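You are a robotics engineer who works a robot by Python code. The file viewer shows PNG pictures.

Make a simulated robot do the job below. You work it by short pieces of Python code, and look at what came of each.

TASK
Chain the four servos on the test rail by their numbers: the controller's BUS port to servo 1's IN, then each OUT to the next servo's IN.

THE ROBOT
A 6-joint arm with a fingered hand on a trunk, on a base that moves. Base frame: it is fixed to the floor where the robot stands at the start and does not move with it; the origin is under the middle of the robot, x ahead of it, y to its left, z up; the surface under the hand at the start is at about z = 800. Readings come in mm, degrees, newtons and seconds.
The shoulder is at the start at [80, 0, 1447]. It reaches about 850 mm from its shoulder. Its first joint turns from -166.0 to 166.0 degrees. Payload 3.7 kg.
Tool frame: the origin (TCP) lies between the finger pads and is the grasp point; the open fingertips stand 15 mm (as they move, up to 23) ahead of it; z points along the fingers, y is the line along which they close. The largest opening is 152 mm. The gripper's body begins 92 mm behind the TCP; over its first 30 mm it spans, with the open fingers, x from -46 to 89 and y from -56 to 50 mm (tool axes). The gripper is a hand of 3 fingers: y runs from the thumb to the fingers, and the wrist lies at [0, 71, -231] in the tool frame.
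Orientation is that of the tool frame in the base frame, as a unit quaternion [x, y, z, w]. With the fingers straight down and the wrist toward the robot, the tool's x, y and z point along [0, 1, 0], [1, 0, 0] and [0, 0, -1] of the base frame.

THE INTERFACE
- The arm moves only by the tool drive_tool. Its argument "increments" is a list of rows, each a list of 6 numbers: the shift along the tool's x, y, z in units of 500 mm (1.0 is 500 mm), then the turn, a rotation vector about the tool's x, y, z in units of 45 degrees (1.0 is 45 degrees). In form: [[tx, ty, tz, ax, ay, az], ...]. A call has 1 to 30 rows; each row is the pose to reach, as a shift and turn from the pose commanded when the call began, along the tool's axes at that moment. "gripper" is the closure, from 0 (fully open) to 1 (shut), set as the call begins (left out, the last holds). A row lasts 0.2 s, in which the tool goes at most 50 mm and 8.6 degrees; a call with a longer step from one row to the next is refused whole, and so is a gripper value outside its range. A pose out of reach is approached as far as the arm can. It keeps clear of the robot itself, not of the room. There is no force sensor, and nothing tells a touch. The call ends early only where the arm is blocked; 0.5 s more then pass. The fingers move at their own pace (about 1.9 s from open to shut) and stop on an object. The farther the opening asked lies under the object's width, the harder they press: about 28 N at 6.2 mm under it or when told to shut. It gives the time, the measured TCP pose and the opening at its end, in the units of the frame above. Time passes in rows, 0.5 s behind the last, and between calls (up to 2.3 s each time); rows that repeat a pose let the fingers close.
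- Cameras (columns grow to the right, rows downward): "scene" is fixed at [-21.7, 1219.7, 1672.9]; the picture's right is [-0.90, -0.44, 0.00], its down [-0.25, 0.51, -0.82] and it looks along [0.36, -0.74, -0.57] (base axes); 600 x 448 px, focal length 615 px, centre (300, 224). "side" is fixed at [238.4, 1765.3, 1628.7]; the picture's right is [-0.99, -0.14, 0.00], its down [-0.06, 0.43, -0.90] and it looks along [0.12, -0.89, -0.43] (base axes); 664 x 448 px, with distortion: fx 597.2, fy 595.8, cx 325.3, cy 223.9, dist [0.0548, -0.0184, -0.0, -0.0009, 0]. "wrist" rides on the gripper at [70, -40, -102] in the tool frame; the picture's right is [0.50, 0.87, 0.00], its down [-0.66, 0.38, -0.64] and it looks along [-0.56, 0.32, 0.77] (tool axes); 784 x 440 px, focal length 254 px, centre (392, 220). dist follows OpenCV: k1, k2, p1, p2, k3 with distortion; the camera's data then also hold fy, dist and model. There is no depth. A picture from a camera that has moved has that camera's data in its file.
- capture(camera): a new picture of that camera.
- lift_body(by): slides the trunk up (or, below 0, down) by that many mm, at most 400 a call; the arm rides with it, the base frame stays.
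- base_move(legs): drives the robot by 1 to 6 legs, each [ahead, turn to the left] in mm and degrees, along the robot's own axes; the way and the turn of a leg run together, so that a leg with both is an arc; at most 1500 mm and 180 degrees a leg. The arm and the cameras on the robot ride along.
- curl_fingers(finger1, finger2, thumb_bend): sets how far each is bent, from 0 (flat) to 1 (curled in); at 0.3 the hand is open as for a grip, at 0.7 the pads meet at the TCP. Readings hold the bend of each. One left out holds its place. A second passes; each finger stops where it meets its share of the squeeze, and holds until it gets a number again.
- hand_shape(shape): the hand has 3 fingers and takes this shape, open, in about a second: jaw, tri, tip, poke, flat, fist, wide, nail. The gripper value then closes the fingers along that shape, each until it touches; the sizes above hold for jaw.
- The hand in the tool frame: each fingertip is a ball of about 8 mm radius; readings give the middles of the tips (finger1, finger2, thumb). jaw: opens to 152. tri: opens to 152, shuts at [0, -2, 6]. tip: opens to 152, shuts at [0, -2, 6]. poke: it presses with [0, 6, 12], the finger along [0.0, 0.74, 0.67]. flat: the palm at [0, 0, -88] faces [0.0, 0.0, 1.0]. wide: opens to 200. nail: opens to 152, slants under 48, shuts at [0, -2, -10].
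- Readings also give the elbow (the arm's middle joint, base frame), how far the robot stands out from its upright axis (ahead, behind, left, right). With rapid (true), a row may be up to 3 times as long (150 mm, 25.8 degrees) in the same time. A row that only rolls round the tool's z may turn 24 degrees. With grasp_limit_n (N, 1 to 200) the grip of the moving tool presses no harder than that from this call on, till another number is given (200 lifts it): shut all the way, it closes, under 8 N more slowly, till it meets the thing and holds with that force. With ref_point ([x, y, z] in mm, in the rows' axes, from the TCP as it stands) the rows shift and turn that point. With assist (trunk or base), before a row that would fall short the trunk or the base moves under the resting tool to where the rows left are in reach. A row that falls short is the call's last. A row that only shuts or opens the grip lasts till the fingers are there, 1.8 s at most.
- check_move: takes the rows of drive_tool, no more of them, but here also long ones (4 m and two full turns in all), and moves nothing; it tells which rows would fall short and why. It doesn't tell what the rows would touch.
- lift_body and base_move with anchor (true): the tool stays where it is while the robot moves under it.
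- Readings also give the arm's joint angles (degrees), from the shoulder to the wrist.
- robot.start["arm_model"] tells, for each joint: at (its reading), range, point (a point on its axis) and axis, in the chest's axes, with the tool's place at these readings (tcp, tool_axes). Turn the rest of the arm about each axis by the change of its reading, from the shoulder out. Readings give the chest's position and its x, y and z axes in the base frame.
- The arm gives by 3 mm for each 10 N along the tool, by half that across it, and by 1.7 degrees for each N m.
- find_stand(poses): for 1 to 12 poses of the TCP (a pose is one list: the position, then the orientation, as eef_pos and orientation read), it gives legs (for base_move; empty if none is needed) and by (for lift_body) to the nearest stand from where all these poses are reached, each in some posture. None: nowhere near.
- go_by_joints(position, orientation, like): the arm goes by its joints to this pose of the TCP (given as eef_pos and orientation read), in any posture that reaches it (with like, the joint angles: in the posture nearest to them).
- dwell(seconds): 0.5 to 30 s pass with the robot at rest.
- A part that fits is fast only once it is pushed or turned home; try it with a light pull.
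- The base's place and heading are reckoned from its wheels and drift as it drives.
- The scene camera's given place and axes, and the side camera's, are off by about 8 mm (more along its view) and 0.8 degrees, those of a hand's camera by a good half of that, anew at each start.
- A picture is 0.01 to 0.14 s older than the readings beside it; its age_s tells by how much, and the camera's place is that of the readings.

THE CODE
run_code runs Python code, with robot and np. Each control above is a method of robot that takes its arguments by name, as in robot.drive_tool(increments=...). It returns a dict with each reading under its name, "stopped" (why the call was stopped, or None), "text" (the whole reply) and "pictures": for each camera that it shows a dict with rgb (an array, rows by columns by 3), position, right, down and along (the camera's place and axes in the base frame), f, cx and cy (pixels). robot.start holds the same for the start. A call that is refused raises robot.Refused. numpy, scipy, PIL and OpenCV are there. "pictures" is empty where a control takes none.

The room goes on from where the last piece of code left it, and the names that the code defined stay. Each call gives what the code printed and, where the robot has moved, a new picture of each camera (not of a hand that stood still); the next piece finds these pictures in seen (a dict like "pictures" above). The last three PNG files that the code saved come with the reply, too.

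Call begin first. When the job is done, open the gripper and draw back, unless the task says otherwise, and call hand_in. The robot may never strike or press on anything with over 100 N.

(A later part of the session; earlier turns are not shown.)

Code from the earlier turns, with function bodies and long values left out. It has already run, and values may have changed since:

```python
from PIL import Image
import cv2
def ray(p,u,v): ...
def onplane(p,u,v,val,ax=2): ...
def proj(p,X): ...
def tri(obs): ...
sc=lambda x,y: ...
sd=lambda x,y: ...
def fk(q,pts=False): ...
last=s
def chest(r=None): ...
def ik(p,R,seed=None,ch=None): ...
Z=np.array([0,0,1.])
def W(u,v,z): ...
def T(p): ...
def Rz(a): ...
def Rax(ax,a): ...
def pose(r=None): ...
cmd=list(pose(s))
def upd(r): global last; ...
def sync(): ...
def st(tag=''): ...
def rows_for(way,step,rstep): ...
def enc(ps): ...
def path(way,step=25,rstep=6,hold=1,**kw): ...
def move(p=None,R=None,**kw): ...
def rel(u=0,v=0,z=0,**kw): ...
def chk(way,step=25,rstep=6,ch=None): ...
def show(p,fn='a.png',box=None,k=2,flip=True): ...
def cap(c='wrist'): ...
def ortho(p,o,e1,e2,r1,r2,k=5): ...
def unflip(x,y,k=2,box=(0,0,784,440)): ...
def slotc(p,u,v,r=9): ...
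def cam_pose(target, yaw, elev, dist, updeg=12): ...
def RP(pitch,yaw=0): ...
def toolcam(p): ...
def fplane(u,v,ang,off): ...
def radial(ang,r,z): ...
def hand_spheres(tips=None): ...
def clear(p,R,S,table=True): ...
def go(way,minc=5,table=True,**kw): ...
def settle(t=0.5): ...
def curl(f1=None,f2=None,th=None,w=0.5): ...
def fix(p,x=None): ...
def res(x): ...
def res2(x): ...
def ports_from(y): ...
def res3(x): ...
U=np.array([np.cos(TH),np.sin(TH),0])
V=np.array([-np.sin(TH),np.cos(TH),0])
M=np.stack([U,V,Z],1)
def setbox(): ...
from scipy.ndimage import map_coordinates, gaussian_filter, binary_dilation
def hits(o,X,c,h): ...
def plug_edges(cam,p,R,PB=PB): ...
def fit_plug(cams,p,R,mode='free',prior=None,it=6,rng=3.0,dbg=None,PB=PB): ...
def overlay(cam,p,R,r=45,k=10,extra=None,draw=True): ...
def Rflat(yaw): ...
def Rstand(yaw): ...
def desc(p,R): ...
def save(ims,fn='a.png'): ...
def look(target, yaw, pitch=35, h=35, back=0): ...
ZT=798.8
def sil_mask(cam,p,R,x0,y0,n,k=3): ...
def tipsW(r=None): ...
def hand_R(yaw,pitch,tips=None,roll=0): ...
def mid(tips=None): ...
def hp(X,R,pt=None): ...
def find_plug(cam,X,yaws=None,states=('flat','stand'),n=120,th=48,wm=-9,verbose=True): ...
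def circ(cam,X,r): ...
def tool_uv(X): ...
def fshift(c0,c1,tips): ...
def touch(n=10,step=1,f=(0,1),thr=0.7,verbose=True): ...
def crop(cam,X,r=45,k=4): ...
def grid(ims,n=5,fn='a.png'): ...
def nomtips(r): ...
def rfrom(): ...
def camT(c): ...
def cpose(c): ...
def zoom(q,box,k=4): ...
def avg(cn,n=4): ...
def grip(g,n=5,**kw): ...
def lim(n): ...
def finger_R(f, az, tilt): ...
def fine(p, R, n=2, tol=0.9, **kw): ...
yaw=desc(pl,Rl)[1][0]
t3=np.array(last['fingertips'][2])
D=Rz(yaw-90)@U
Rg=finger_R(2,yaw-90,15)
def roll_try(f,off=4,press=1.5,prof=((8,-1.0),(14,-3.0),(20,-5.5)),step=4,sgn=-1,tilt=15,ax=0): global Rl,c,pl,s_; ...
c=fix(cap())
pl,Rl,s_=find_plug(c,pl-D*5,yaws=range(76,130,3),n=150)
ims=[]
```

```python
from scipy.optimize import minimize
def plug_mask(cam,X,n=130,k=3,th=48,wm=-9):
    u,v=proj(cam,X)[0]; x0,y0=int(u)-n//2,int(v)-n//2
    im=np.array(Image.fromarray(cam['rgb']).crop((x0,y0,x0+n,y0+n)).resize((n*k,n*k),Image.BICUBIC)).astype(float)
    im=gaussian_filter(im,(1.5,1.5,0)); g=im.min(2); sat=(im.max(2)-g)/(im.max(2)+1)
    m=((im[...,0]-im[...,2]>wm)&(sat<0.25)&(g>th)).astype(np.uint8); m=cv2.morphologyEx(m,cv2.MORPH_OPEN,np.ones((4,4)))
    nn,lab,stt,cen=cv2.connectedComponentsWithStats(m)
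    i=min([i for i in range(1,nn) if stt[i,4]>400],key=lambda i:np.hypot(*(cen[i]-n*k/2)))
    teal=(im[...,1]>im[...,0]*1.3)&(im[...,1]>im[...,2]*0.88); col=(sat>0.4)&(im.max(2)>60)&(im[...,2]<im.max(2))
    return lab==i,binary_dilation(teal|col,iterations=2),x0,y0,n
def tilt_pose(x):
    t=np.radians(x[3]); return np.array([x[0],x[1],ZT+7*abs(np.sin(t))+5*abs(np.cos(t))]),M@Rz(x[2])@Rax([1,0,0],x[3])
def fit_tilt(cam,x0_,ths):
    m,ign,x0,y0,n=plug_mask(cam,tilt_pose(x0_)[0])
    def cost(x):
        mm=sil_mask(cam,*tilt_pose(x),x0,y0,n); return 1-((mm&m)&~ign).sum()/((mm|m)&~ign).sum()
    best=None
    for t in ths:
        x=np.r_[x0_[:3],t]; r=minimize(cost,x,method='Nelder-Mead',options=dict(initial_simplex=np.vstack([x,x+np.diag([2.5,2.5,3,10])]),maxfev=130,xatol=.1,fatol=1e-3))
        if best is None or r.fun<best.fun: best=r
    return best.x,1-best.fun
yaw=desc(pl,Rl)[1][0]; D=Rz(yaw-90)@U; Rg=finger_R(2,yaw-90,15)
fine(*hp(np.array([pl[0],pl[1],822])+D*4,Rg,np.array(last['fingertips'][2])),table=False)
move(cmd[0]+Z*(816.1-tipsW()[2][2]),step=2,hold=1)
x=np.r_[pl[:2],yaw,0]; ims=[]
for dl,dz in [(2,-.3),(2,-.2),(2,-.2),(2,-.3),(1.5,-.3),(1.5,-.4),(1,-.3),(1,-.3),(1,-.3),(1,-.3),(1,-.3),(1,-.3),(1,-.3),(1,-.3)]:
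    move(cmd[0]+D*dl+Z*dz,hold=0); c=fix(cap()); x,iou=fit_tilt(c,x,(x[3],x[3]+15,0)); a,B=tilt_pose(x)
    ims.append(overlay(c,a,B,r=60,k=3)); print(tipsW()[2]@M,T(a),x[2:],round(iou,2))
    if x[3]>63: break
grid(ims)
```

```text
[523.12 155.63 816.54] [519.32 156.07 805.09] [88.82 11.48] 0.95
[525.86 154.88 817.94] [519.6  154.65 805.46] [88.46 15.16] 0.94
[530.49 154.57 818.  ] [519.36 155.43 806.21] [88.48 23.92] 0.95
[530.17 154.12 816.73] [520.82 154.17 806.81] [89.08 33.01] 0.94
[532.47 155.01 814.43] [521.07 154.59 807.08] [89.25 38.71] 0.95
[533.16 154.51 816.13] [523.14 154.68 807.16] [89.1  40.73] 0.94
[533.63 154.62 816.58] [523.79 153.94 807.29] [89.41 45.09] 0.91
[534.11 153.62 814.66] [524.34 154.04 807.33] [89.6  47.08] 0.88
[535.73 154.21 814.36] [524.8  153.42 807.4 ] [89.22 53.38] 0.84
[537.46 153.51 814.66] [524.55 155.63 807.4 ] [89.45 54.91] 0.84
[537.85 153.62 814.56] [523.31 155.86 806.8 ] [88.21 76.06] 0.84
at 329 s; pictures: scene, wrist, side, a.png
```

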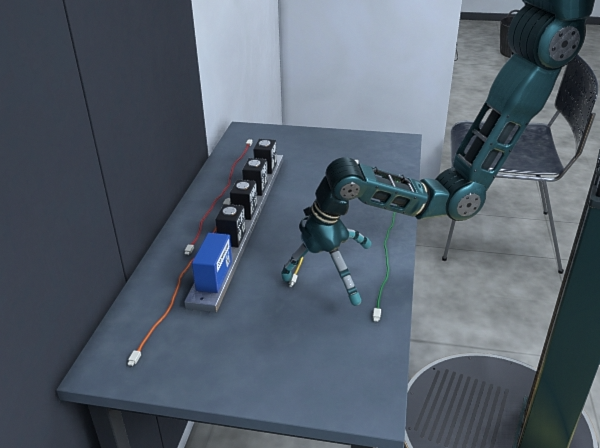

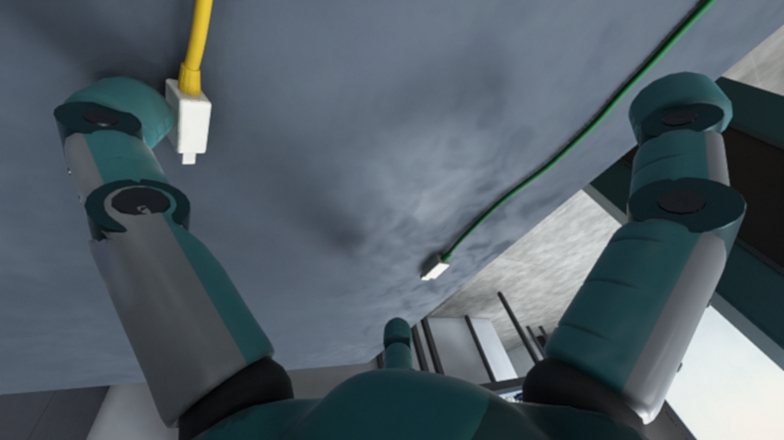

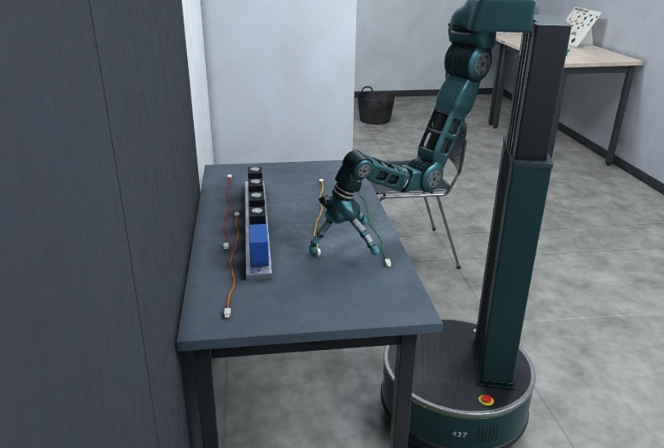

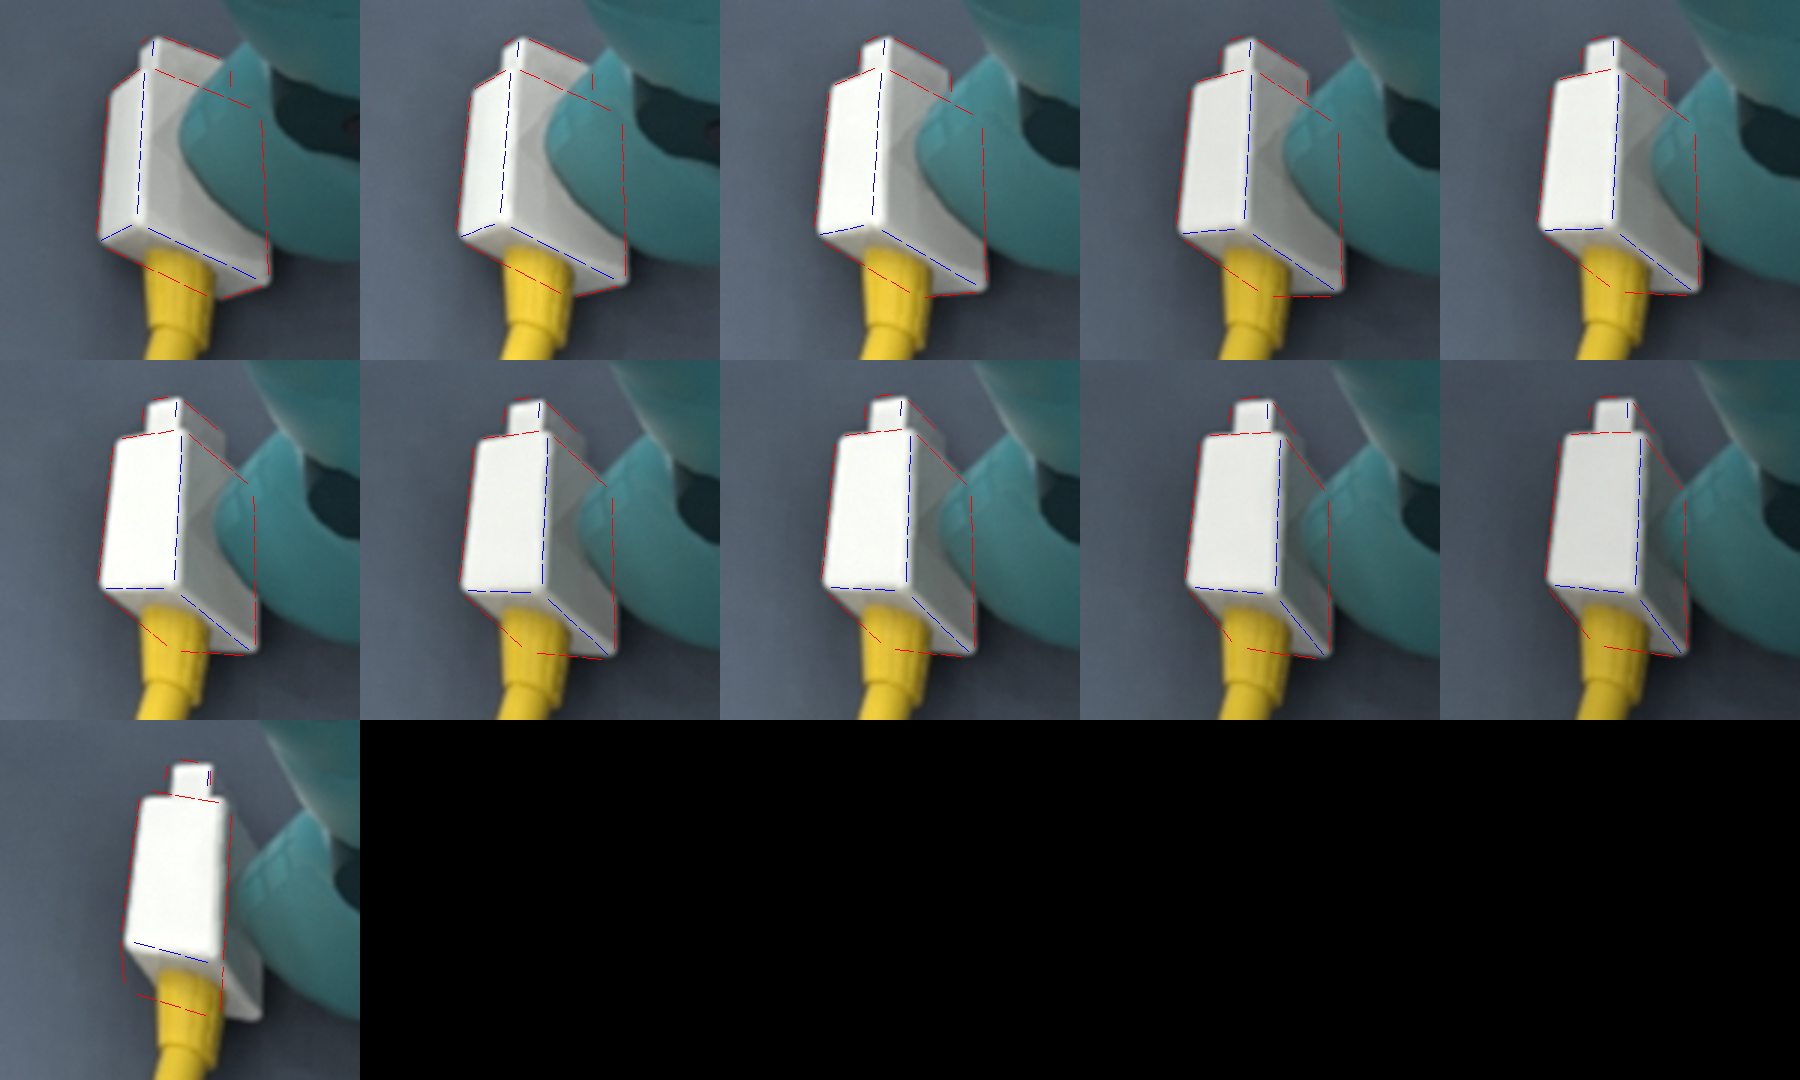

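```python
a,B=tilt_pose(np.r_[W(525.5,155,0)[:2],89.4,58]); ims=[]
for i in range(10):
    c=fix(cap()); a,B,info=fit_plug(c,a,B,prior=(3,3,3,10,3,3),rng=4); ims.append(overlay(c,a,B,r=60,k=3)); print(tipsW()[2]@M,*desc(a,B),info['n'],info['rms'])
    move(cmd[0]+D*1-Z*0.25,hold=0)
grid(ims)
```

```text
[537.85 153.62 814.56] [525.21 156.01 807.29] [88.19 -1.42 57.46] 31 0.19
[538.46 154.06 813.19] [525.48 154.88 807.67] [88.13 -1.77 58.75] 30 0.18
[538.78 153.13 813.79] [522.21 150.14 813.89] [89.46  0.71 65.63] 9 0.1
[540.75 153.76 814.48] [520.33 149.46 815.08] [90.95  9.95 67.11] 13 0.26
[541.27 154.14 813.08] [520.13 149.54 815.41] [88.09  7.28 65.09] 22 0.4
[543.81 153.29 812.69] [519.51 150.24 814.67] [87.99  7.66 66.06] 22 0.38
[544.8  153.21 811.82] [519.44 149.81 815.46] [88.11  6.83 66.74] 22 0.41
[543.92 153.86 812.81] [520.15 149.16 816.66] [87.94  1.21 68.  ] 20 0.31
[546.43 154.21 811.42] [519.76 149.79 815.78] [87.42  1.04 68.51] 23 0.46
[546.59 154.06 810.92] [519.04 148.69 817.9 ] [87.86  1.35 69.18] 21 0.25
at 334 s; pictures: scene, wrist, side, a.png
```

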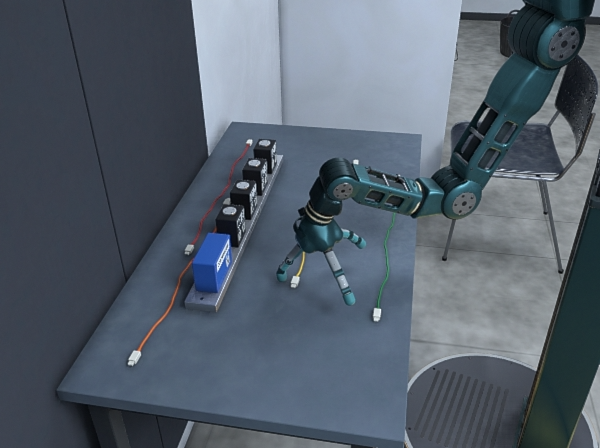

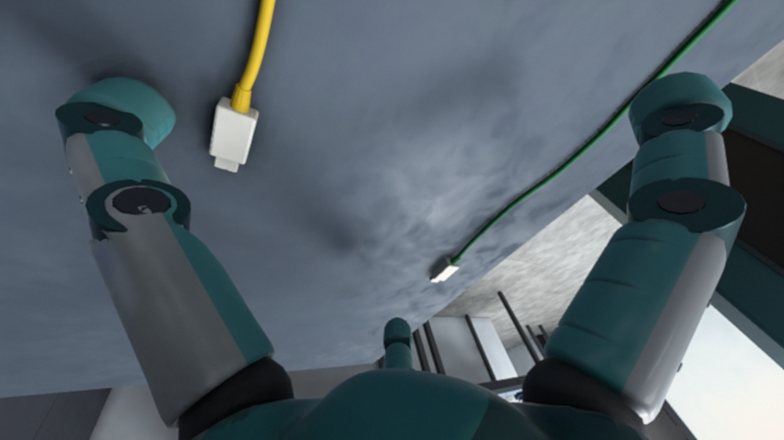

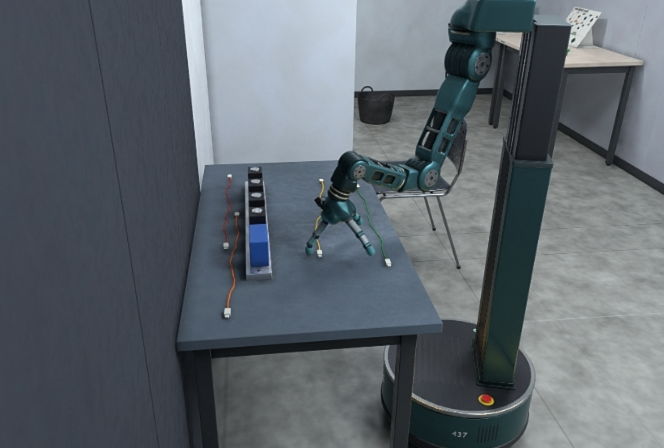

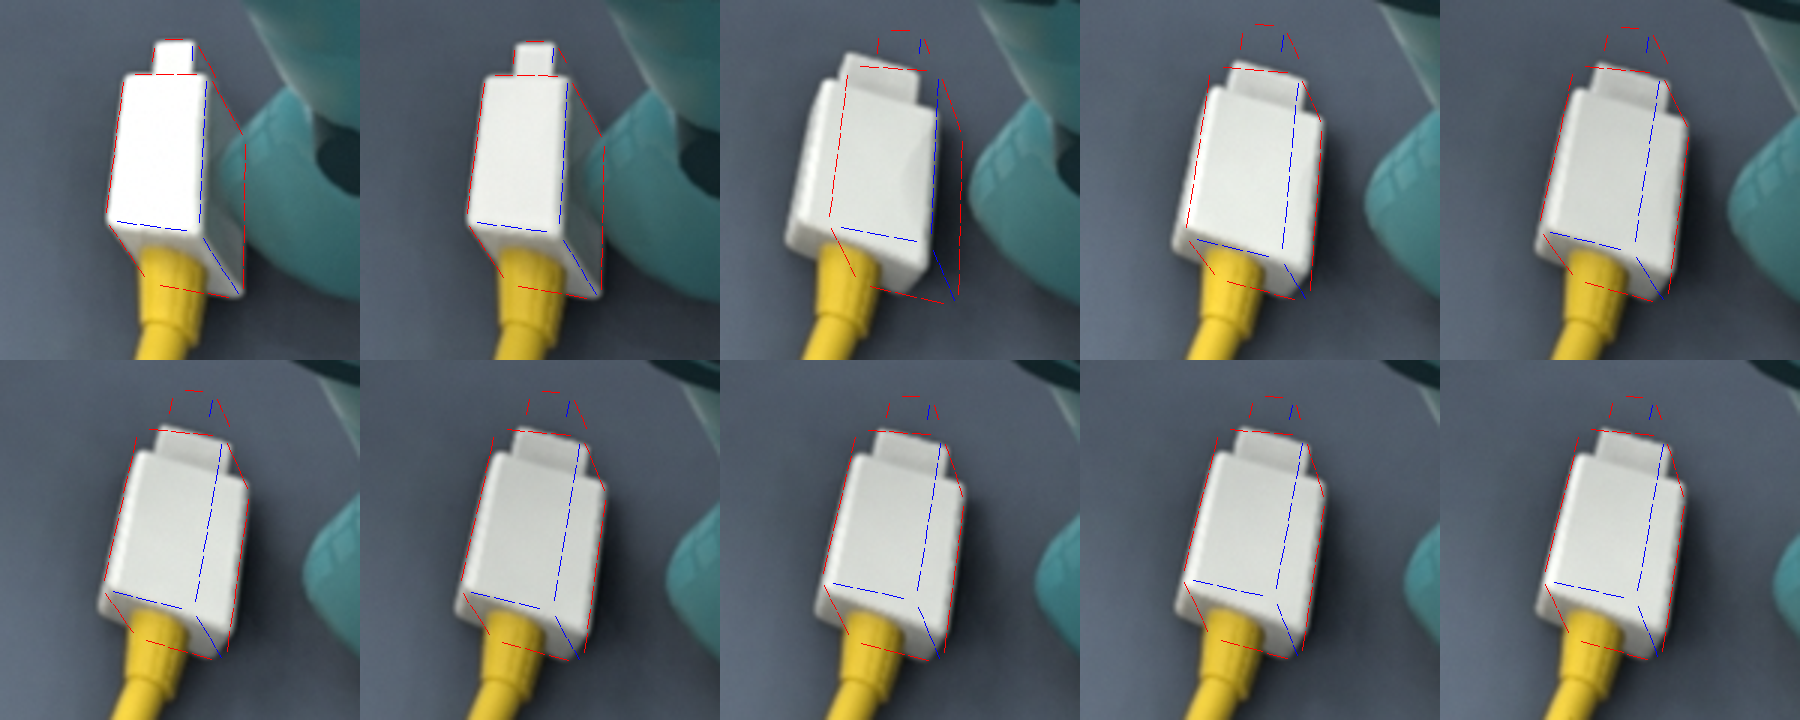

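```python
def roll_steps(f,off,press,steps,sgn=-1,tilt=15):
    global pl,Rl,s_,c,D
    yaw=desc(pl,Rl)[1][0]; D=Rz(yaw+90*sgn)@U; Rg=finger_R(f,yaw+90*sgn,tilt)
    tf=np.array(last['fingertips'][f])
    fine(*hp(np.array([pl[0],pl[1],823])+D*(off+8),Rg,tf),table=False,n=0)
    c=fix(cap()); pl,Rl,s_=find_plug(c,pl,yaws=np.arange(-9,10,3)+yaw,n=150)
    tw=cpose(c)[0]+cpose(c)[1]@tf
    move(cmd[0]+(np.array([pl[0],pl[1],823])+D*off-tw),hold=1)
    move(cmd[0]+Z*(817.6-press-823),step=2,hold=1)
    a,B=pl,Rl; ims=[]; dth=0;th0=0
    for dl,dz in steps:
        move(cmd[0]+D*dl+Z*dz,hold=0); c=fix(cap()); best=None
        for t in (th0,th0+7,th0+16,0,90):
            x=np.r_[(pl+D*7*(1-np.cos(np.radians(t)))+D*5*np.sin(np.radians(t)))[:2],yaw,-sgn*t]
            if t>0 and th0>0: x[:2]=(a+D*(t-th0)*0.14)[:2]
            a1,B1,info=fit_plug(c,*tilt_pose(x),prior=(3,3,3,10,3,3),rng=5,it=5); sc_=info['n']/(0.25+info['rms'])
            if best is None or sc_>best[0]: best=(sc_,a1,B1,info)
        _,a,B,info=best; th=abs(desc(a,B)[1][2]); tw=cpose(c)[0]+cpose(c)[1]@tf
        ims.append(overlay(c,a,B,r=55,k=3)); print('tip-plug',round((tw-a)@D,1),round(tw[2]-a[2],1),*desc(a,B),info['n'],info['rms'])
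        if th<th0-15 or th>85: break
        th0=th
    grid(ims,6)
rel(z=12,hold=1); c=fix(cap()); pl,Rl,s_=find_plug(c,pl,yaws=range(70,110,3),n=150)
roll_steps(2,6,1.3,[(0,0),(2,-.3),(2,-.2),(2,-.3),(2,-.3),(1.5,-.3),(1.5,-.4)]+[(1,-.35)]*11)
```

```text
flat [('flat', 0.92), ('stand', 0.7)] [520.55 154.72 803.8 ] [87.72  0.    0.  ] 43 0.29
flat [('flat', 0.95), ('stand', 0.74)] [521.49 154.11 803.8 ] [87.6  0.   0. ] 41 0.28
tip-plug 4.4 13.6 [522.59 154.58 804.5 ] [87.34 -1.17  3.08] 24 0.25
tip-plug 5.8 13.0 [522.01 156.05 803.4 ] [87.37 -0.67 11.07] 29 0.31
tip-plug 6.8 11.9 [523.18 156.23 804.98] [87.18 -1.27 22.9 ] 30 0.24
tip-plug 7.8 11.5 [524.72 154.85 805.98] [87.54 -1.05 31.45] 28 0.24
tip-plug 9.7 10.7 [523.82 154.57 807.32] [87.23 -1.43 34.52] 31 0.24
tip-plug 10.1 9.4 [525.17 153.38 807.19] [87.07 -2.06 37.64] 31 0.23
tip-plug 11.1 7.9 [526.17 154.42 807.92] [87.11 -2.1  44.29] 32 0.21
tip-plug 12.0 7.4 [525.82 154.39 808.86] [87.09 -2.13 45.45] 34 0.24
tip-plug 16.1 10.5 [522.93 154.73 803.31] [87.35 -1.55 -0.12] 38 0.27
at 345 s; pictures: scene, wrist, side, a.png
```

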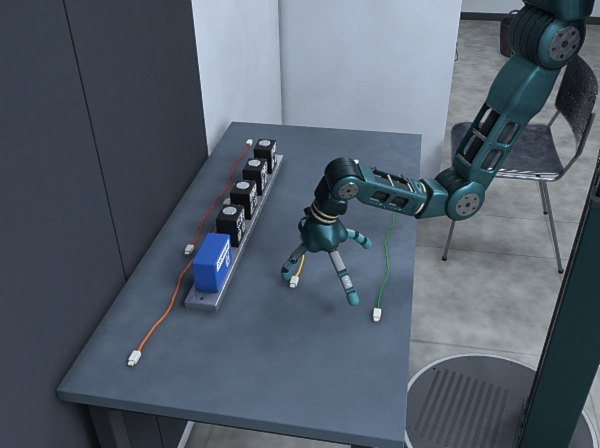

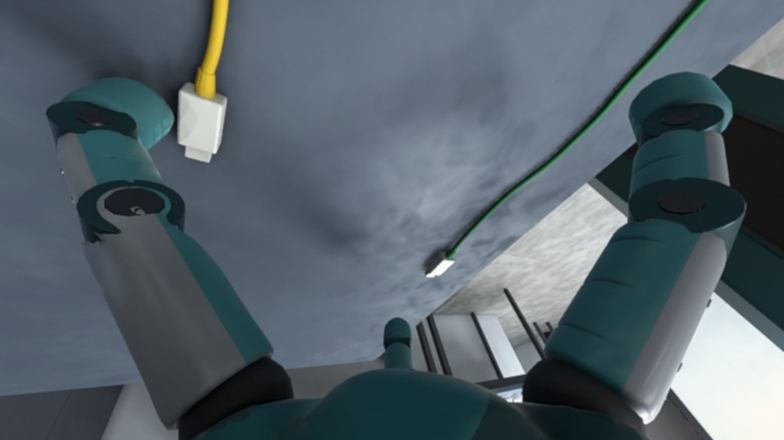

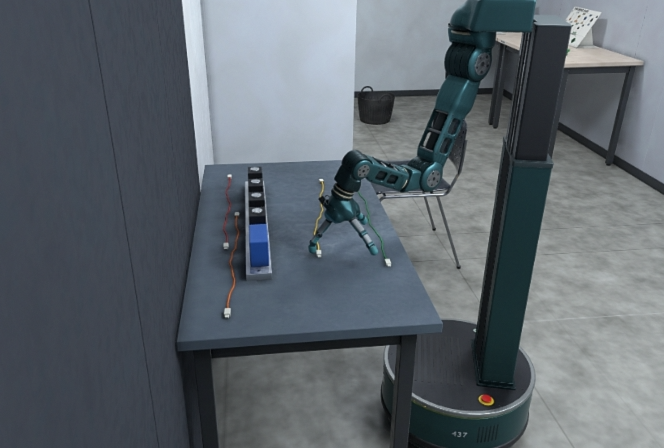

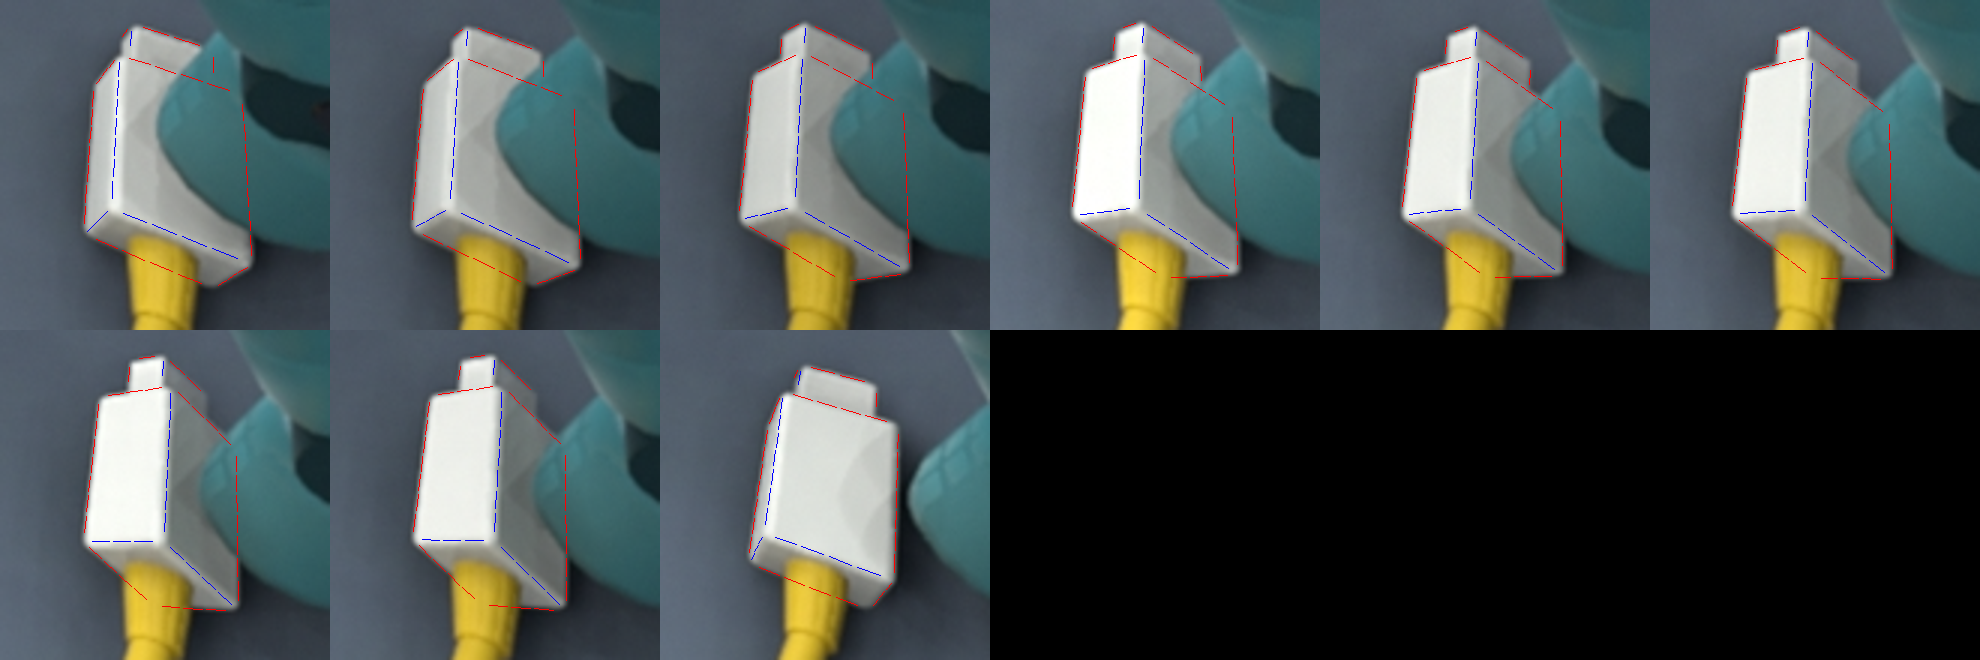

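```python
rel(z=12,hold=1); c=fix(cap()); pl,Rl,s_=find_plug(c,pl,yaws=range(70,110,3),n=150)
roll_steps(2,4,2.6,[(0,0),(3,0),(3,0),(3,-.2),(2,-.3),(2,-.4),(2,-.5)]+[(1.5,-.5)]*5)
```

```text
flat [('flat', 0.95), ('stand', 0.74)] [523.21 155.47 803.8 ] [87.48  0.    0.  ] 38 0.28
flat [('flat', 0.96), ('stand', 0.75)] [523.28 154.04 803.8 ] [87.16  0.    0.  ] 41 0.35
tip-plug 3.8 14.2 [522.4  156.16 803.23] [87.24 -1.5  -0.5 ] 28 0.26
tip-plug 5.3 14.1 [523.77 155.23 803.76] [87.39 -1.16  0.92] 24 0.27
tip-plug 6.1 12.7 [525.96 156.78 803.9 ] [87.36 -1.25 27.12] 27 0.28
tip-plug 7.9 11.9 [527.11 154.7  805.55] [87.34 -1.42 34.52] 29 0.23
tip-plug 9.5 10.0 [528.   154.68 807.26] [87.15 -1.98 40.66] 32 0.25
tip-plug 11.5 9.4 [527.59 154.16 807.57] [87.08 -1.89 41.43] 35 0.24
tip-plug 12.3 6.8 [529.08 152.83 808.63] [86.85 -2.36 51.45] 31 0.21
tip-plug 12.2 6.4 [530.98 153.64 808.17] [86.75 -1.91 60.81] 33 0.18
tip-plug 13.9 5.9 [530.9  155.05 808.53] [86.8  -2.25 56.23] 34 0.2
tip-plug 19.5 9.4 [525.72 155.75 802.95] [85.31 -1.34  0.25] 33 0.28
at 355 s; pictures: scene, wrist, side, a.png
```

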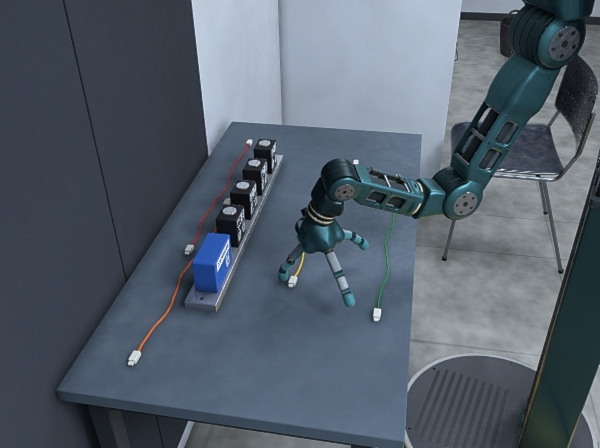

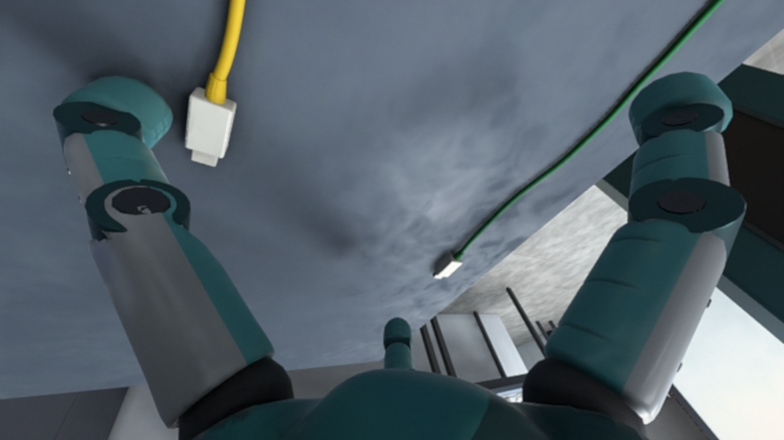

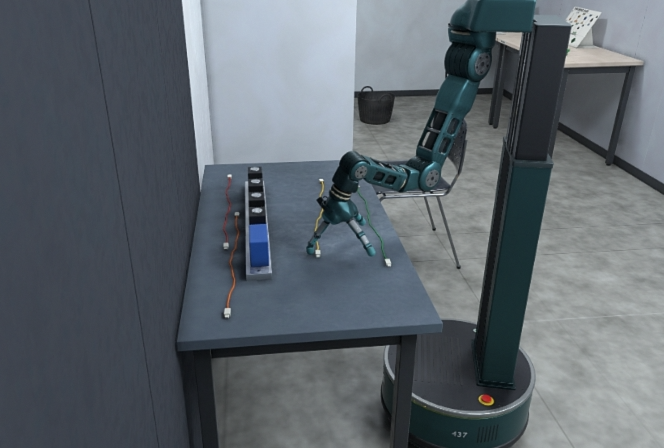

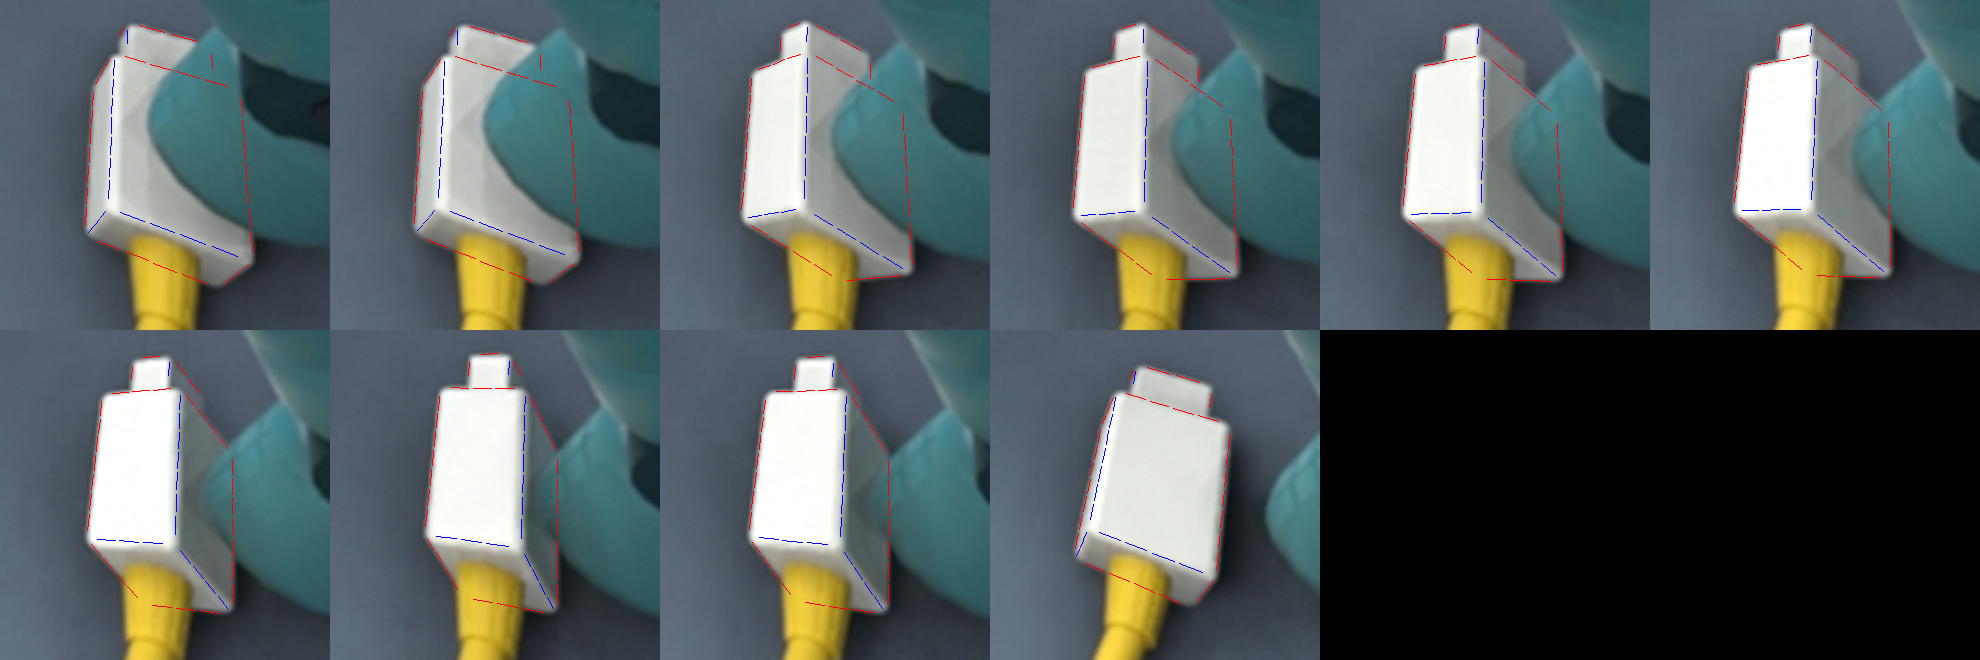

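```python
rel(z=14,hold=1); c=fix(cap()); pl,Rl,s_=find_plug(c,pl,yaws=range(70,110,3),n=150)
yaw=desc(pl,Rl)[1][0]; D=Rz(yaw-90)@U; Rg=finger_R(2,yaw-90,28); tf=np.array(last['fingertips'][2])
fine(*hp(np.array([pl[0],pl[1],822])+D*20,Rg,tf),table=False,n=0); st()
fine(*hp(np.array([pl[0],pl[1],809])+D*20,Rg,tf),table=False,n=2); print(tipsW()@M)
def track(c,a,th0,yaw,sg,D):
    best=None
    for t in (th0,th0+8,th0+18,0,90):
      for sh in (0,2.5):
        x=np.r_[(a+D*((t-th0)*0.12+sh))[:2],yaw,sg*t]
        a1,B1,info=fit_plug(c,*tilt_pose(x),prior=(3,3,3,10,3,3),rng=5,it=5); sc_=info['n']/(0.25+info['rms'])
        if best is None or sc_>best[0]: best=(sc_,a1,B1,info)
    return best[1:]
a=pl; th0=0; ims=[]
for dl,dz in [(0,0),(4,0),(2,0),(2,1.2),(2,1.4),(2,1.5),(2,1.5),(2,1.5),(2,1.5),(2,1.2),(2,1),(2,.5)]:
    move(cmd[0]-D*dl+Z*dz,hold=0); c=fix(cap()); a,B,info=track(c,a,th0,yaw,-1,-D); th0=abs(desc(a,B)[1][2]); tw=cpose(c)[0]+cpose(c)[1]@tf
    ims.append(overlay(c,a,B,r=55,k=3)); print('tip-plug',round((tw-a)@D,1),round(tw[2]-a[2],1),*desc(a,B),info['n'],info['rms'])
grid(ims,6)
```

```text
flat [('flat', 0.94), ('stand', 0.73)] [526.04 155.66 803.8 ] [85.18  0.    0.  ] 35 0.29
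 t 357.2 T [446.33 164.29 862.8 ] err [ 1.29  2.31 -1.6 ] rerr [ 0.05 -0.24 -0.31] open 199.4 q [ -39.2   29.4    0.    84.6   -6.  -103.3 -153.2] chest [1.1, 1.1, 1305.1]
[[391.9   72.4  883.67]
 [408.33 261.18 884.08]
 [545.24 153.7  807.74]]
tip-plug 31.7 0.2 [514.48 156.16 807.05] [ 84.61   2.62 -87.17] 20 0.12
tip-plug 16.6 4.0 [526.3  154.21 803.97] [85.71 -0.2   0.08] 29 0.23
tip-plug 16.5 3.5 [523.23 155.69 804.07] [87.03 -1.04 -0.54] 31 0.29
tip-plug 16.6 5.3 [521.44 154.37 804.4 ] [88.42 -0.44 -0.01] 32 0.32
tip-plug 16.3 6.8 [518.7  156.11 804.38] [88.34 -0.33  0.15] 32 0.33
tip-plug 15.8 8.0 [518.45 154.71 804.16] [89.45 -0.38  0.53] 29 0.26
tip-plug 15.3 8.4 [516.79 154.02 804.29] [89.88 -0.7   0.04] 31 0.35
tip-plug 13.3 10.8 [515.56 153.85 805.26] [90.12 -0.61 -0.1 ] 39 0.29
tip-plug 11.1 11.8 [515.09 154.1  805.43] [90.04 -1.16 -0.73] 37 0.31
tip-plug 9.8 12.5 [516.49 153.86 805.67] [89.84 -2.64 -1.11] 35 0.31
tip-plug 8.1 12.9 [515.34 153.6  806.58] [89.56 -3.49 -1.88] 33 0.27
tip-plug 4.8 18.2 [517.07 154.96 802.05] [89.19  1.53 -3.58] 19 0.2
at 366 s; pictures: scene, wrist, side, a.png
```

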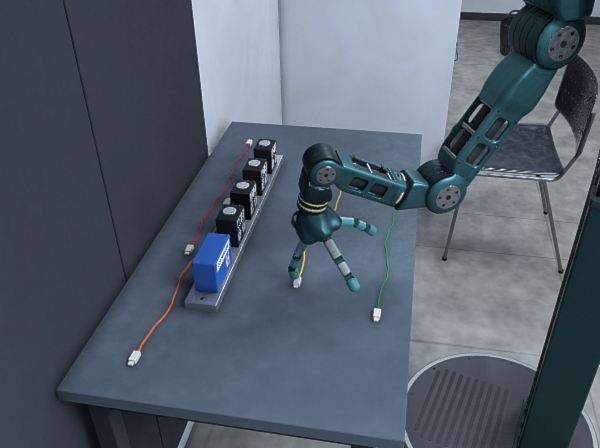

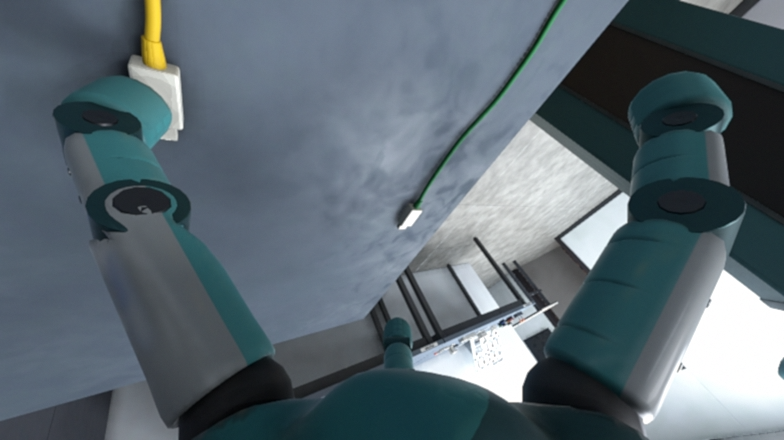

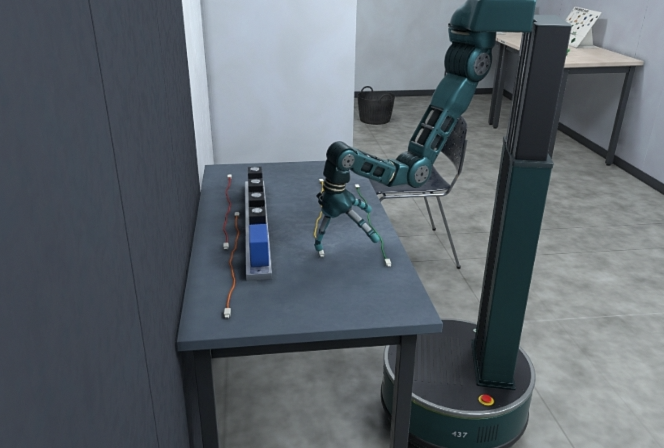

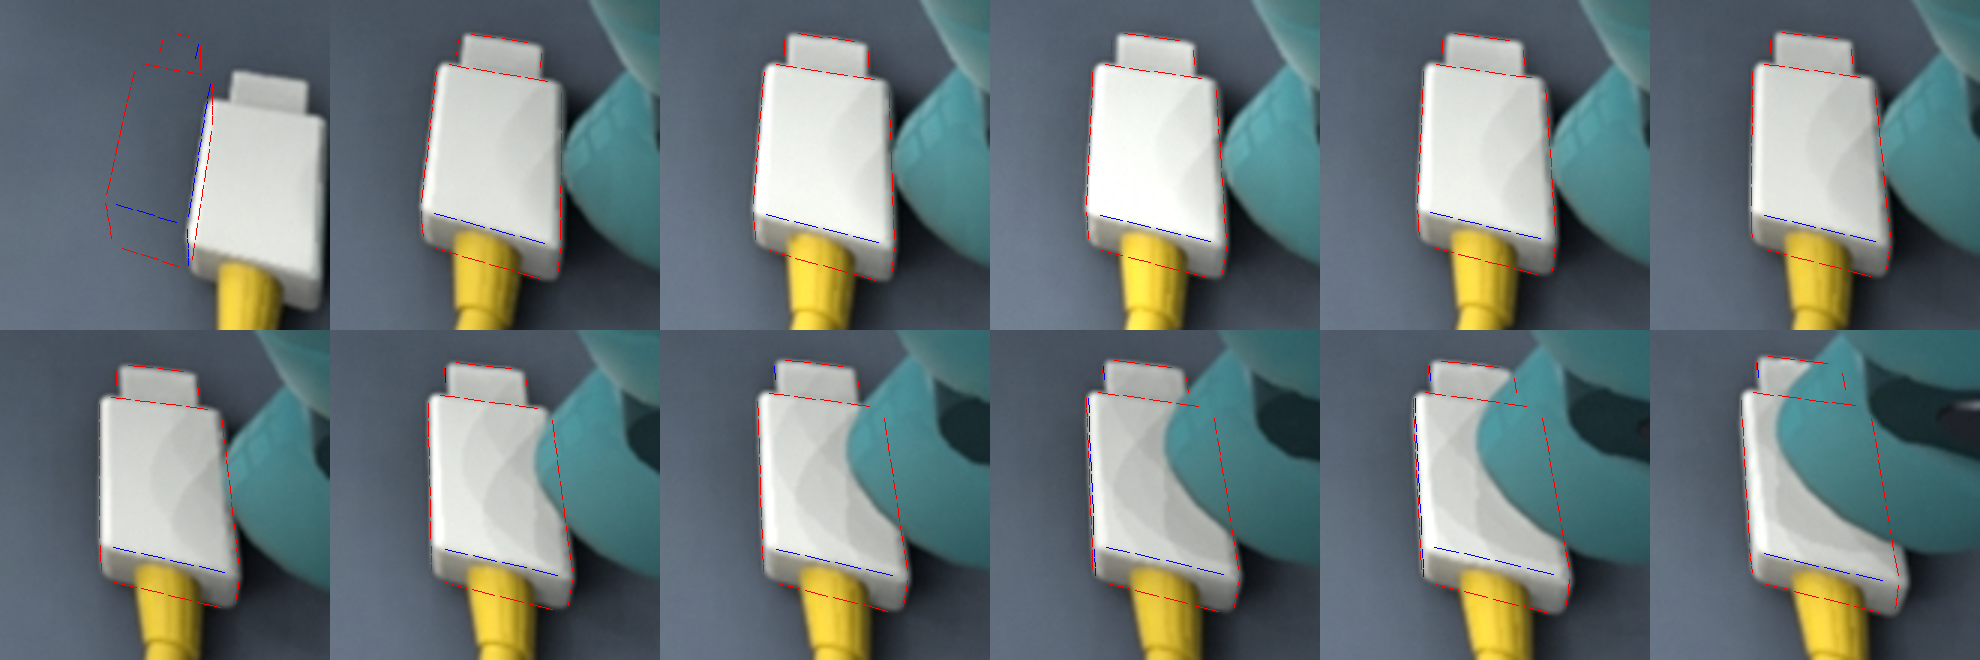

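```python
rel(z=40); move(cmd[0]+W(-20,0,0)); upd(robot.hand_shape(shape='jaw')); grip(0.83,9); print(last['opening'],last['fingertips'])
def hand_R(yaw,pitch,tips=None,roll=0):
    t=np.array(last['fingertips'] if tips is None else tips); e=t[0]-t[2]; e/=np.linalg.norm(e)
    z=np.array([0,0,1.]); z=z-e*(e@z); z/=np.linalg.norm(z)
    zw=Rax(V,-pitch)@-Z
    return Rz(yaw)@Rax(U,roll)@np.stack([V,zw,np.cross(V,zw)],1)@np.stack([e,z,np.cross(e,z)],0)
NT=nomtips(last['opening']/2+8); tf=NT[2]
pl=W(516,154,803.8); yaw=89.5
Rg=hand_R(yaw,25,NT,roll=-8); D=Rz(yaw-90)@U; A=Rz(yaw)@U
go([hp(np.array([pl[0],pl[1],835])+D*15,Rg,tf)],table=False); settle(); print(tipsW()@M)
c=fix(cap()); pl,Rl,s_=find_plug(c,pl,yaws=range(70,110,3))
yaw=desc(pl,Rl)[1][0]; Rg=hand_R(yaw,25,NT,roll=-8); D=Rz(yaw-90)@U; A=Rz(yaw)@U
fine(*hp(np.array([pl[0],pl[1],825])+D*1.5-A*0,Rg,tf),table=False)
touch(n=8,f=(1,),thr=1.0)
c=fix(cap()); print(tipsW()@M,T(pl)); save([overlay(c,pl,Rl,r=70,k=6)])
```

```text
25.8 [[18.2, 9.7, 6.7], [-18.6, 10.1, 5.7], [-0.2, -21.1, 6.3]]
[[496.26 154.4  829.48]
 [512.55 182.78 846.35]
 [531.71 154.2  835.04]]
flat [('flat', 0.92), ('stand', 0.74)] [513.12 153.63 803.8 ] [90.46  0.    0.  ] 37 0.22
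0 z-cmd -0.0 cmdtips [819.09 824.66] [-0.    0.1  -0.05 -0.04]
1 z-cmd -0.4 cmdtips [818.09 823.66] [ 0.05  0.11 -0.03  0.  ]
2 z-cmd 0.1 cmdtips [817.09 822.66] [ 0.04  0.09 -0.07  0.01]
3 z-cmd -0.9 cmdtips [816.09 821.66] [-0.01  0.06 -0.1   0.02]
4 z-cmd -2.1 cmdtips [815.09 820.66] [0.01 0.04 0.65 0.7 ]
5 z-cmd -1.0 cmdtips [814.09 819.66] [0.   0.05 1.47 0.92]
[[478.01 153.88 812.99]
 [493.7  182.52 829.98]
 [513.12 155.06 819.72]] [513.12 153.63 803.8 ]
at 384 s; pictures: scene, wrist, side, a.png
```

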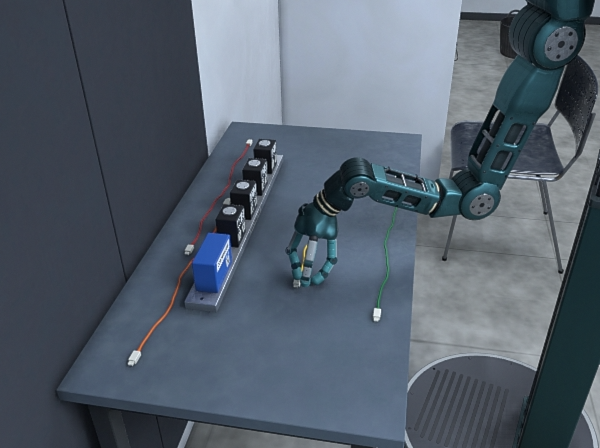

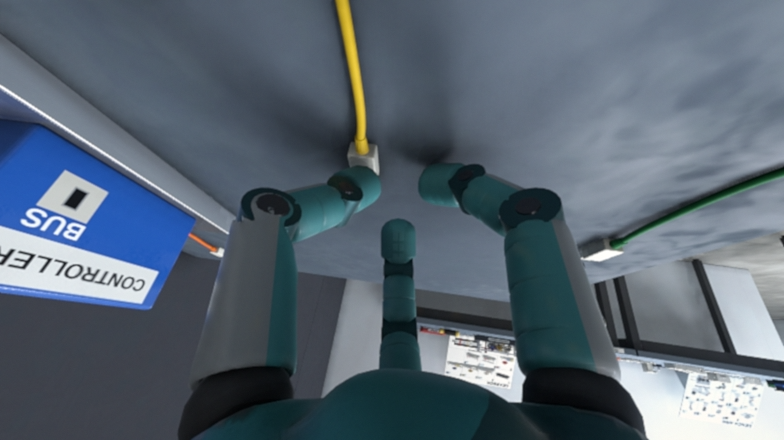

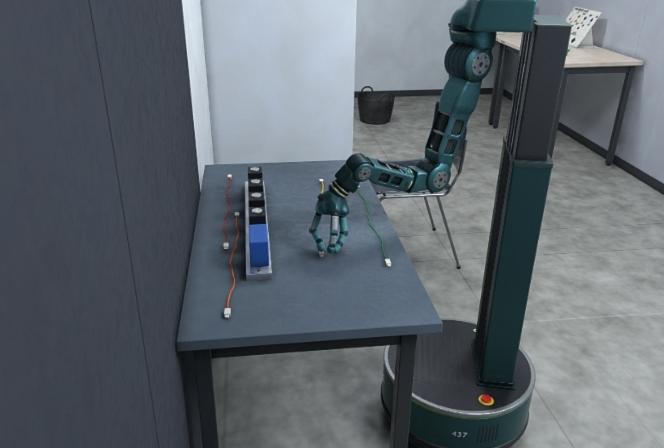

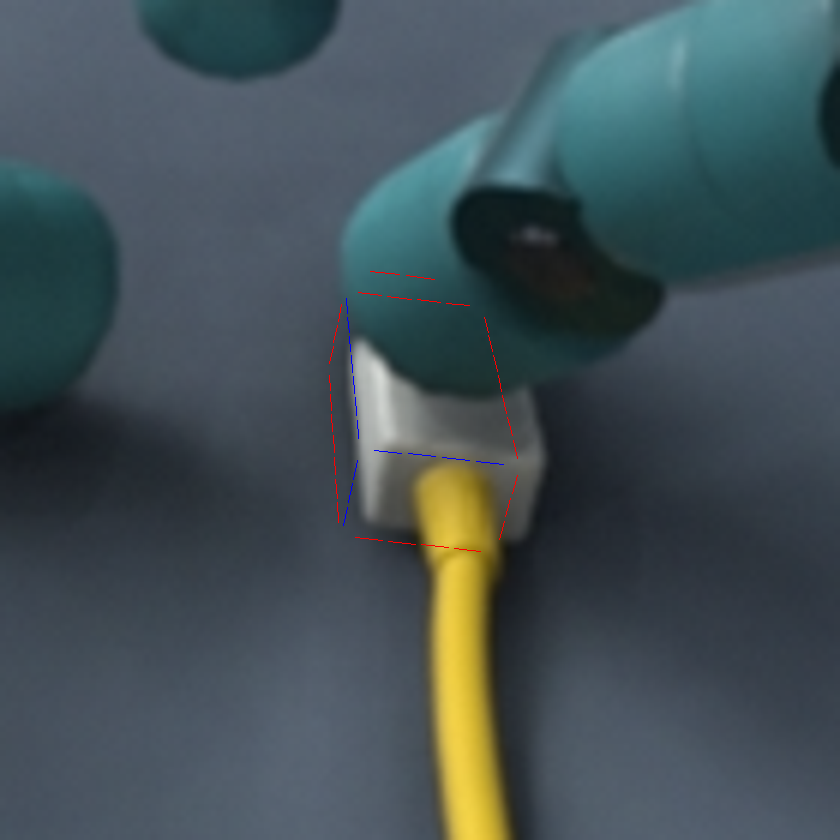

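```python
ims=[]; c0=cap()
for dl,dz in [(2,-.3),(2,-.2),(2,-.2),(2,-.2),(2,-.3),(2,-.3),(2,-.3),(1.5,-.3)]:
    move(cmd[0]+D*dl+Z*dz,hold=0); c=fix(cap()); ims.append(crop(camT(c),mid(NT)+[0,0,3],r=60,k=4)); print((tipsW()@M)[[0,2]].ravel(),fshift(c0,c,NT).ravel())
grid(ims,4)
```

```text
[479.91 154.49 814.13 514.63 154.24 820.5 ] [-0.01  0.01 -0.53  0.04]
[482.22 154.91 814.79 516.93 154.63 821.23] [-0.03 -0.   -0.74  0.06]
[484.08 154.05 814.89 520.57 153.63 821.05] [-0.01  0.02 -4.   -1.17]
[486.63 154.29 815.29 523.12 153.81 821.47] [-0.01  0.01 -2.06 -1.32]
[491.65 154.44 815.09 527.96 153.9  820.88] [-0.11 -0.03 -4.14 -1.69]
[493.4  155.51 814.59 528.22 155.73 820.75] [-0.12 -0.06 -1.56 -0.7 ]
[494.38 154.93 813.59 529.2  155.15 819.75] [-0.12 -0.06 -1.06 -0.35]
[493.49 156.06 812.1  527.98 157.13 818.06] [-0.12 -0.04  0.23  0.2 ]
at 389 s; pictures: scene, wrist, side, a.png
```

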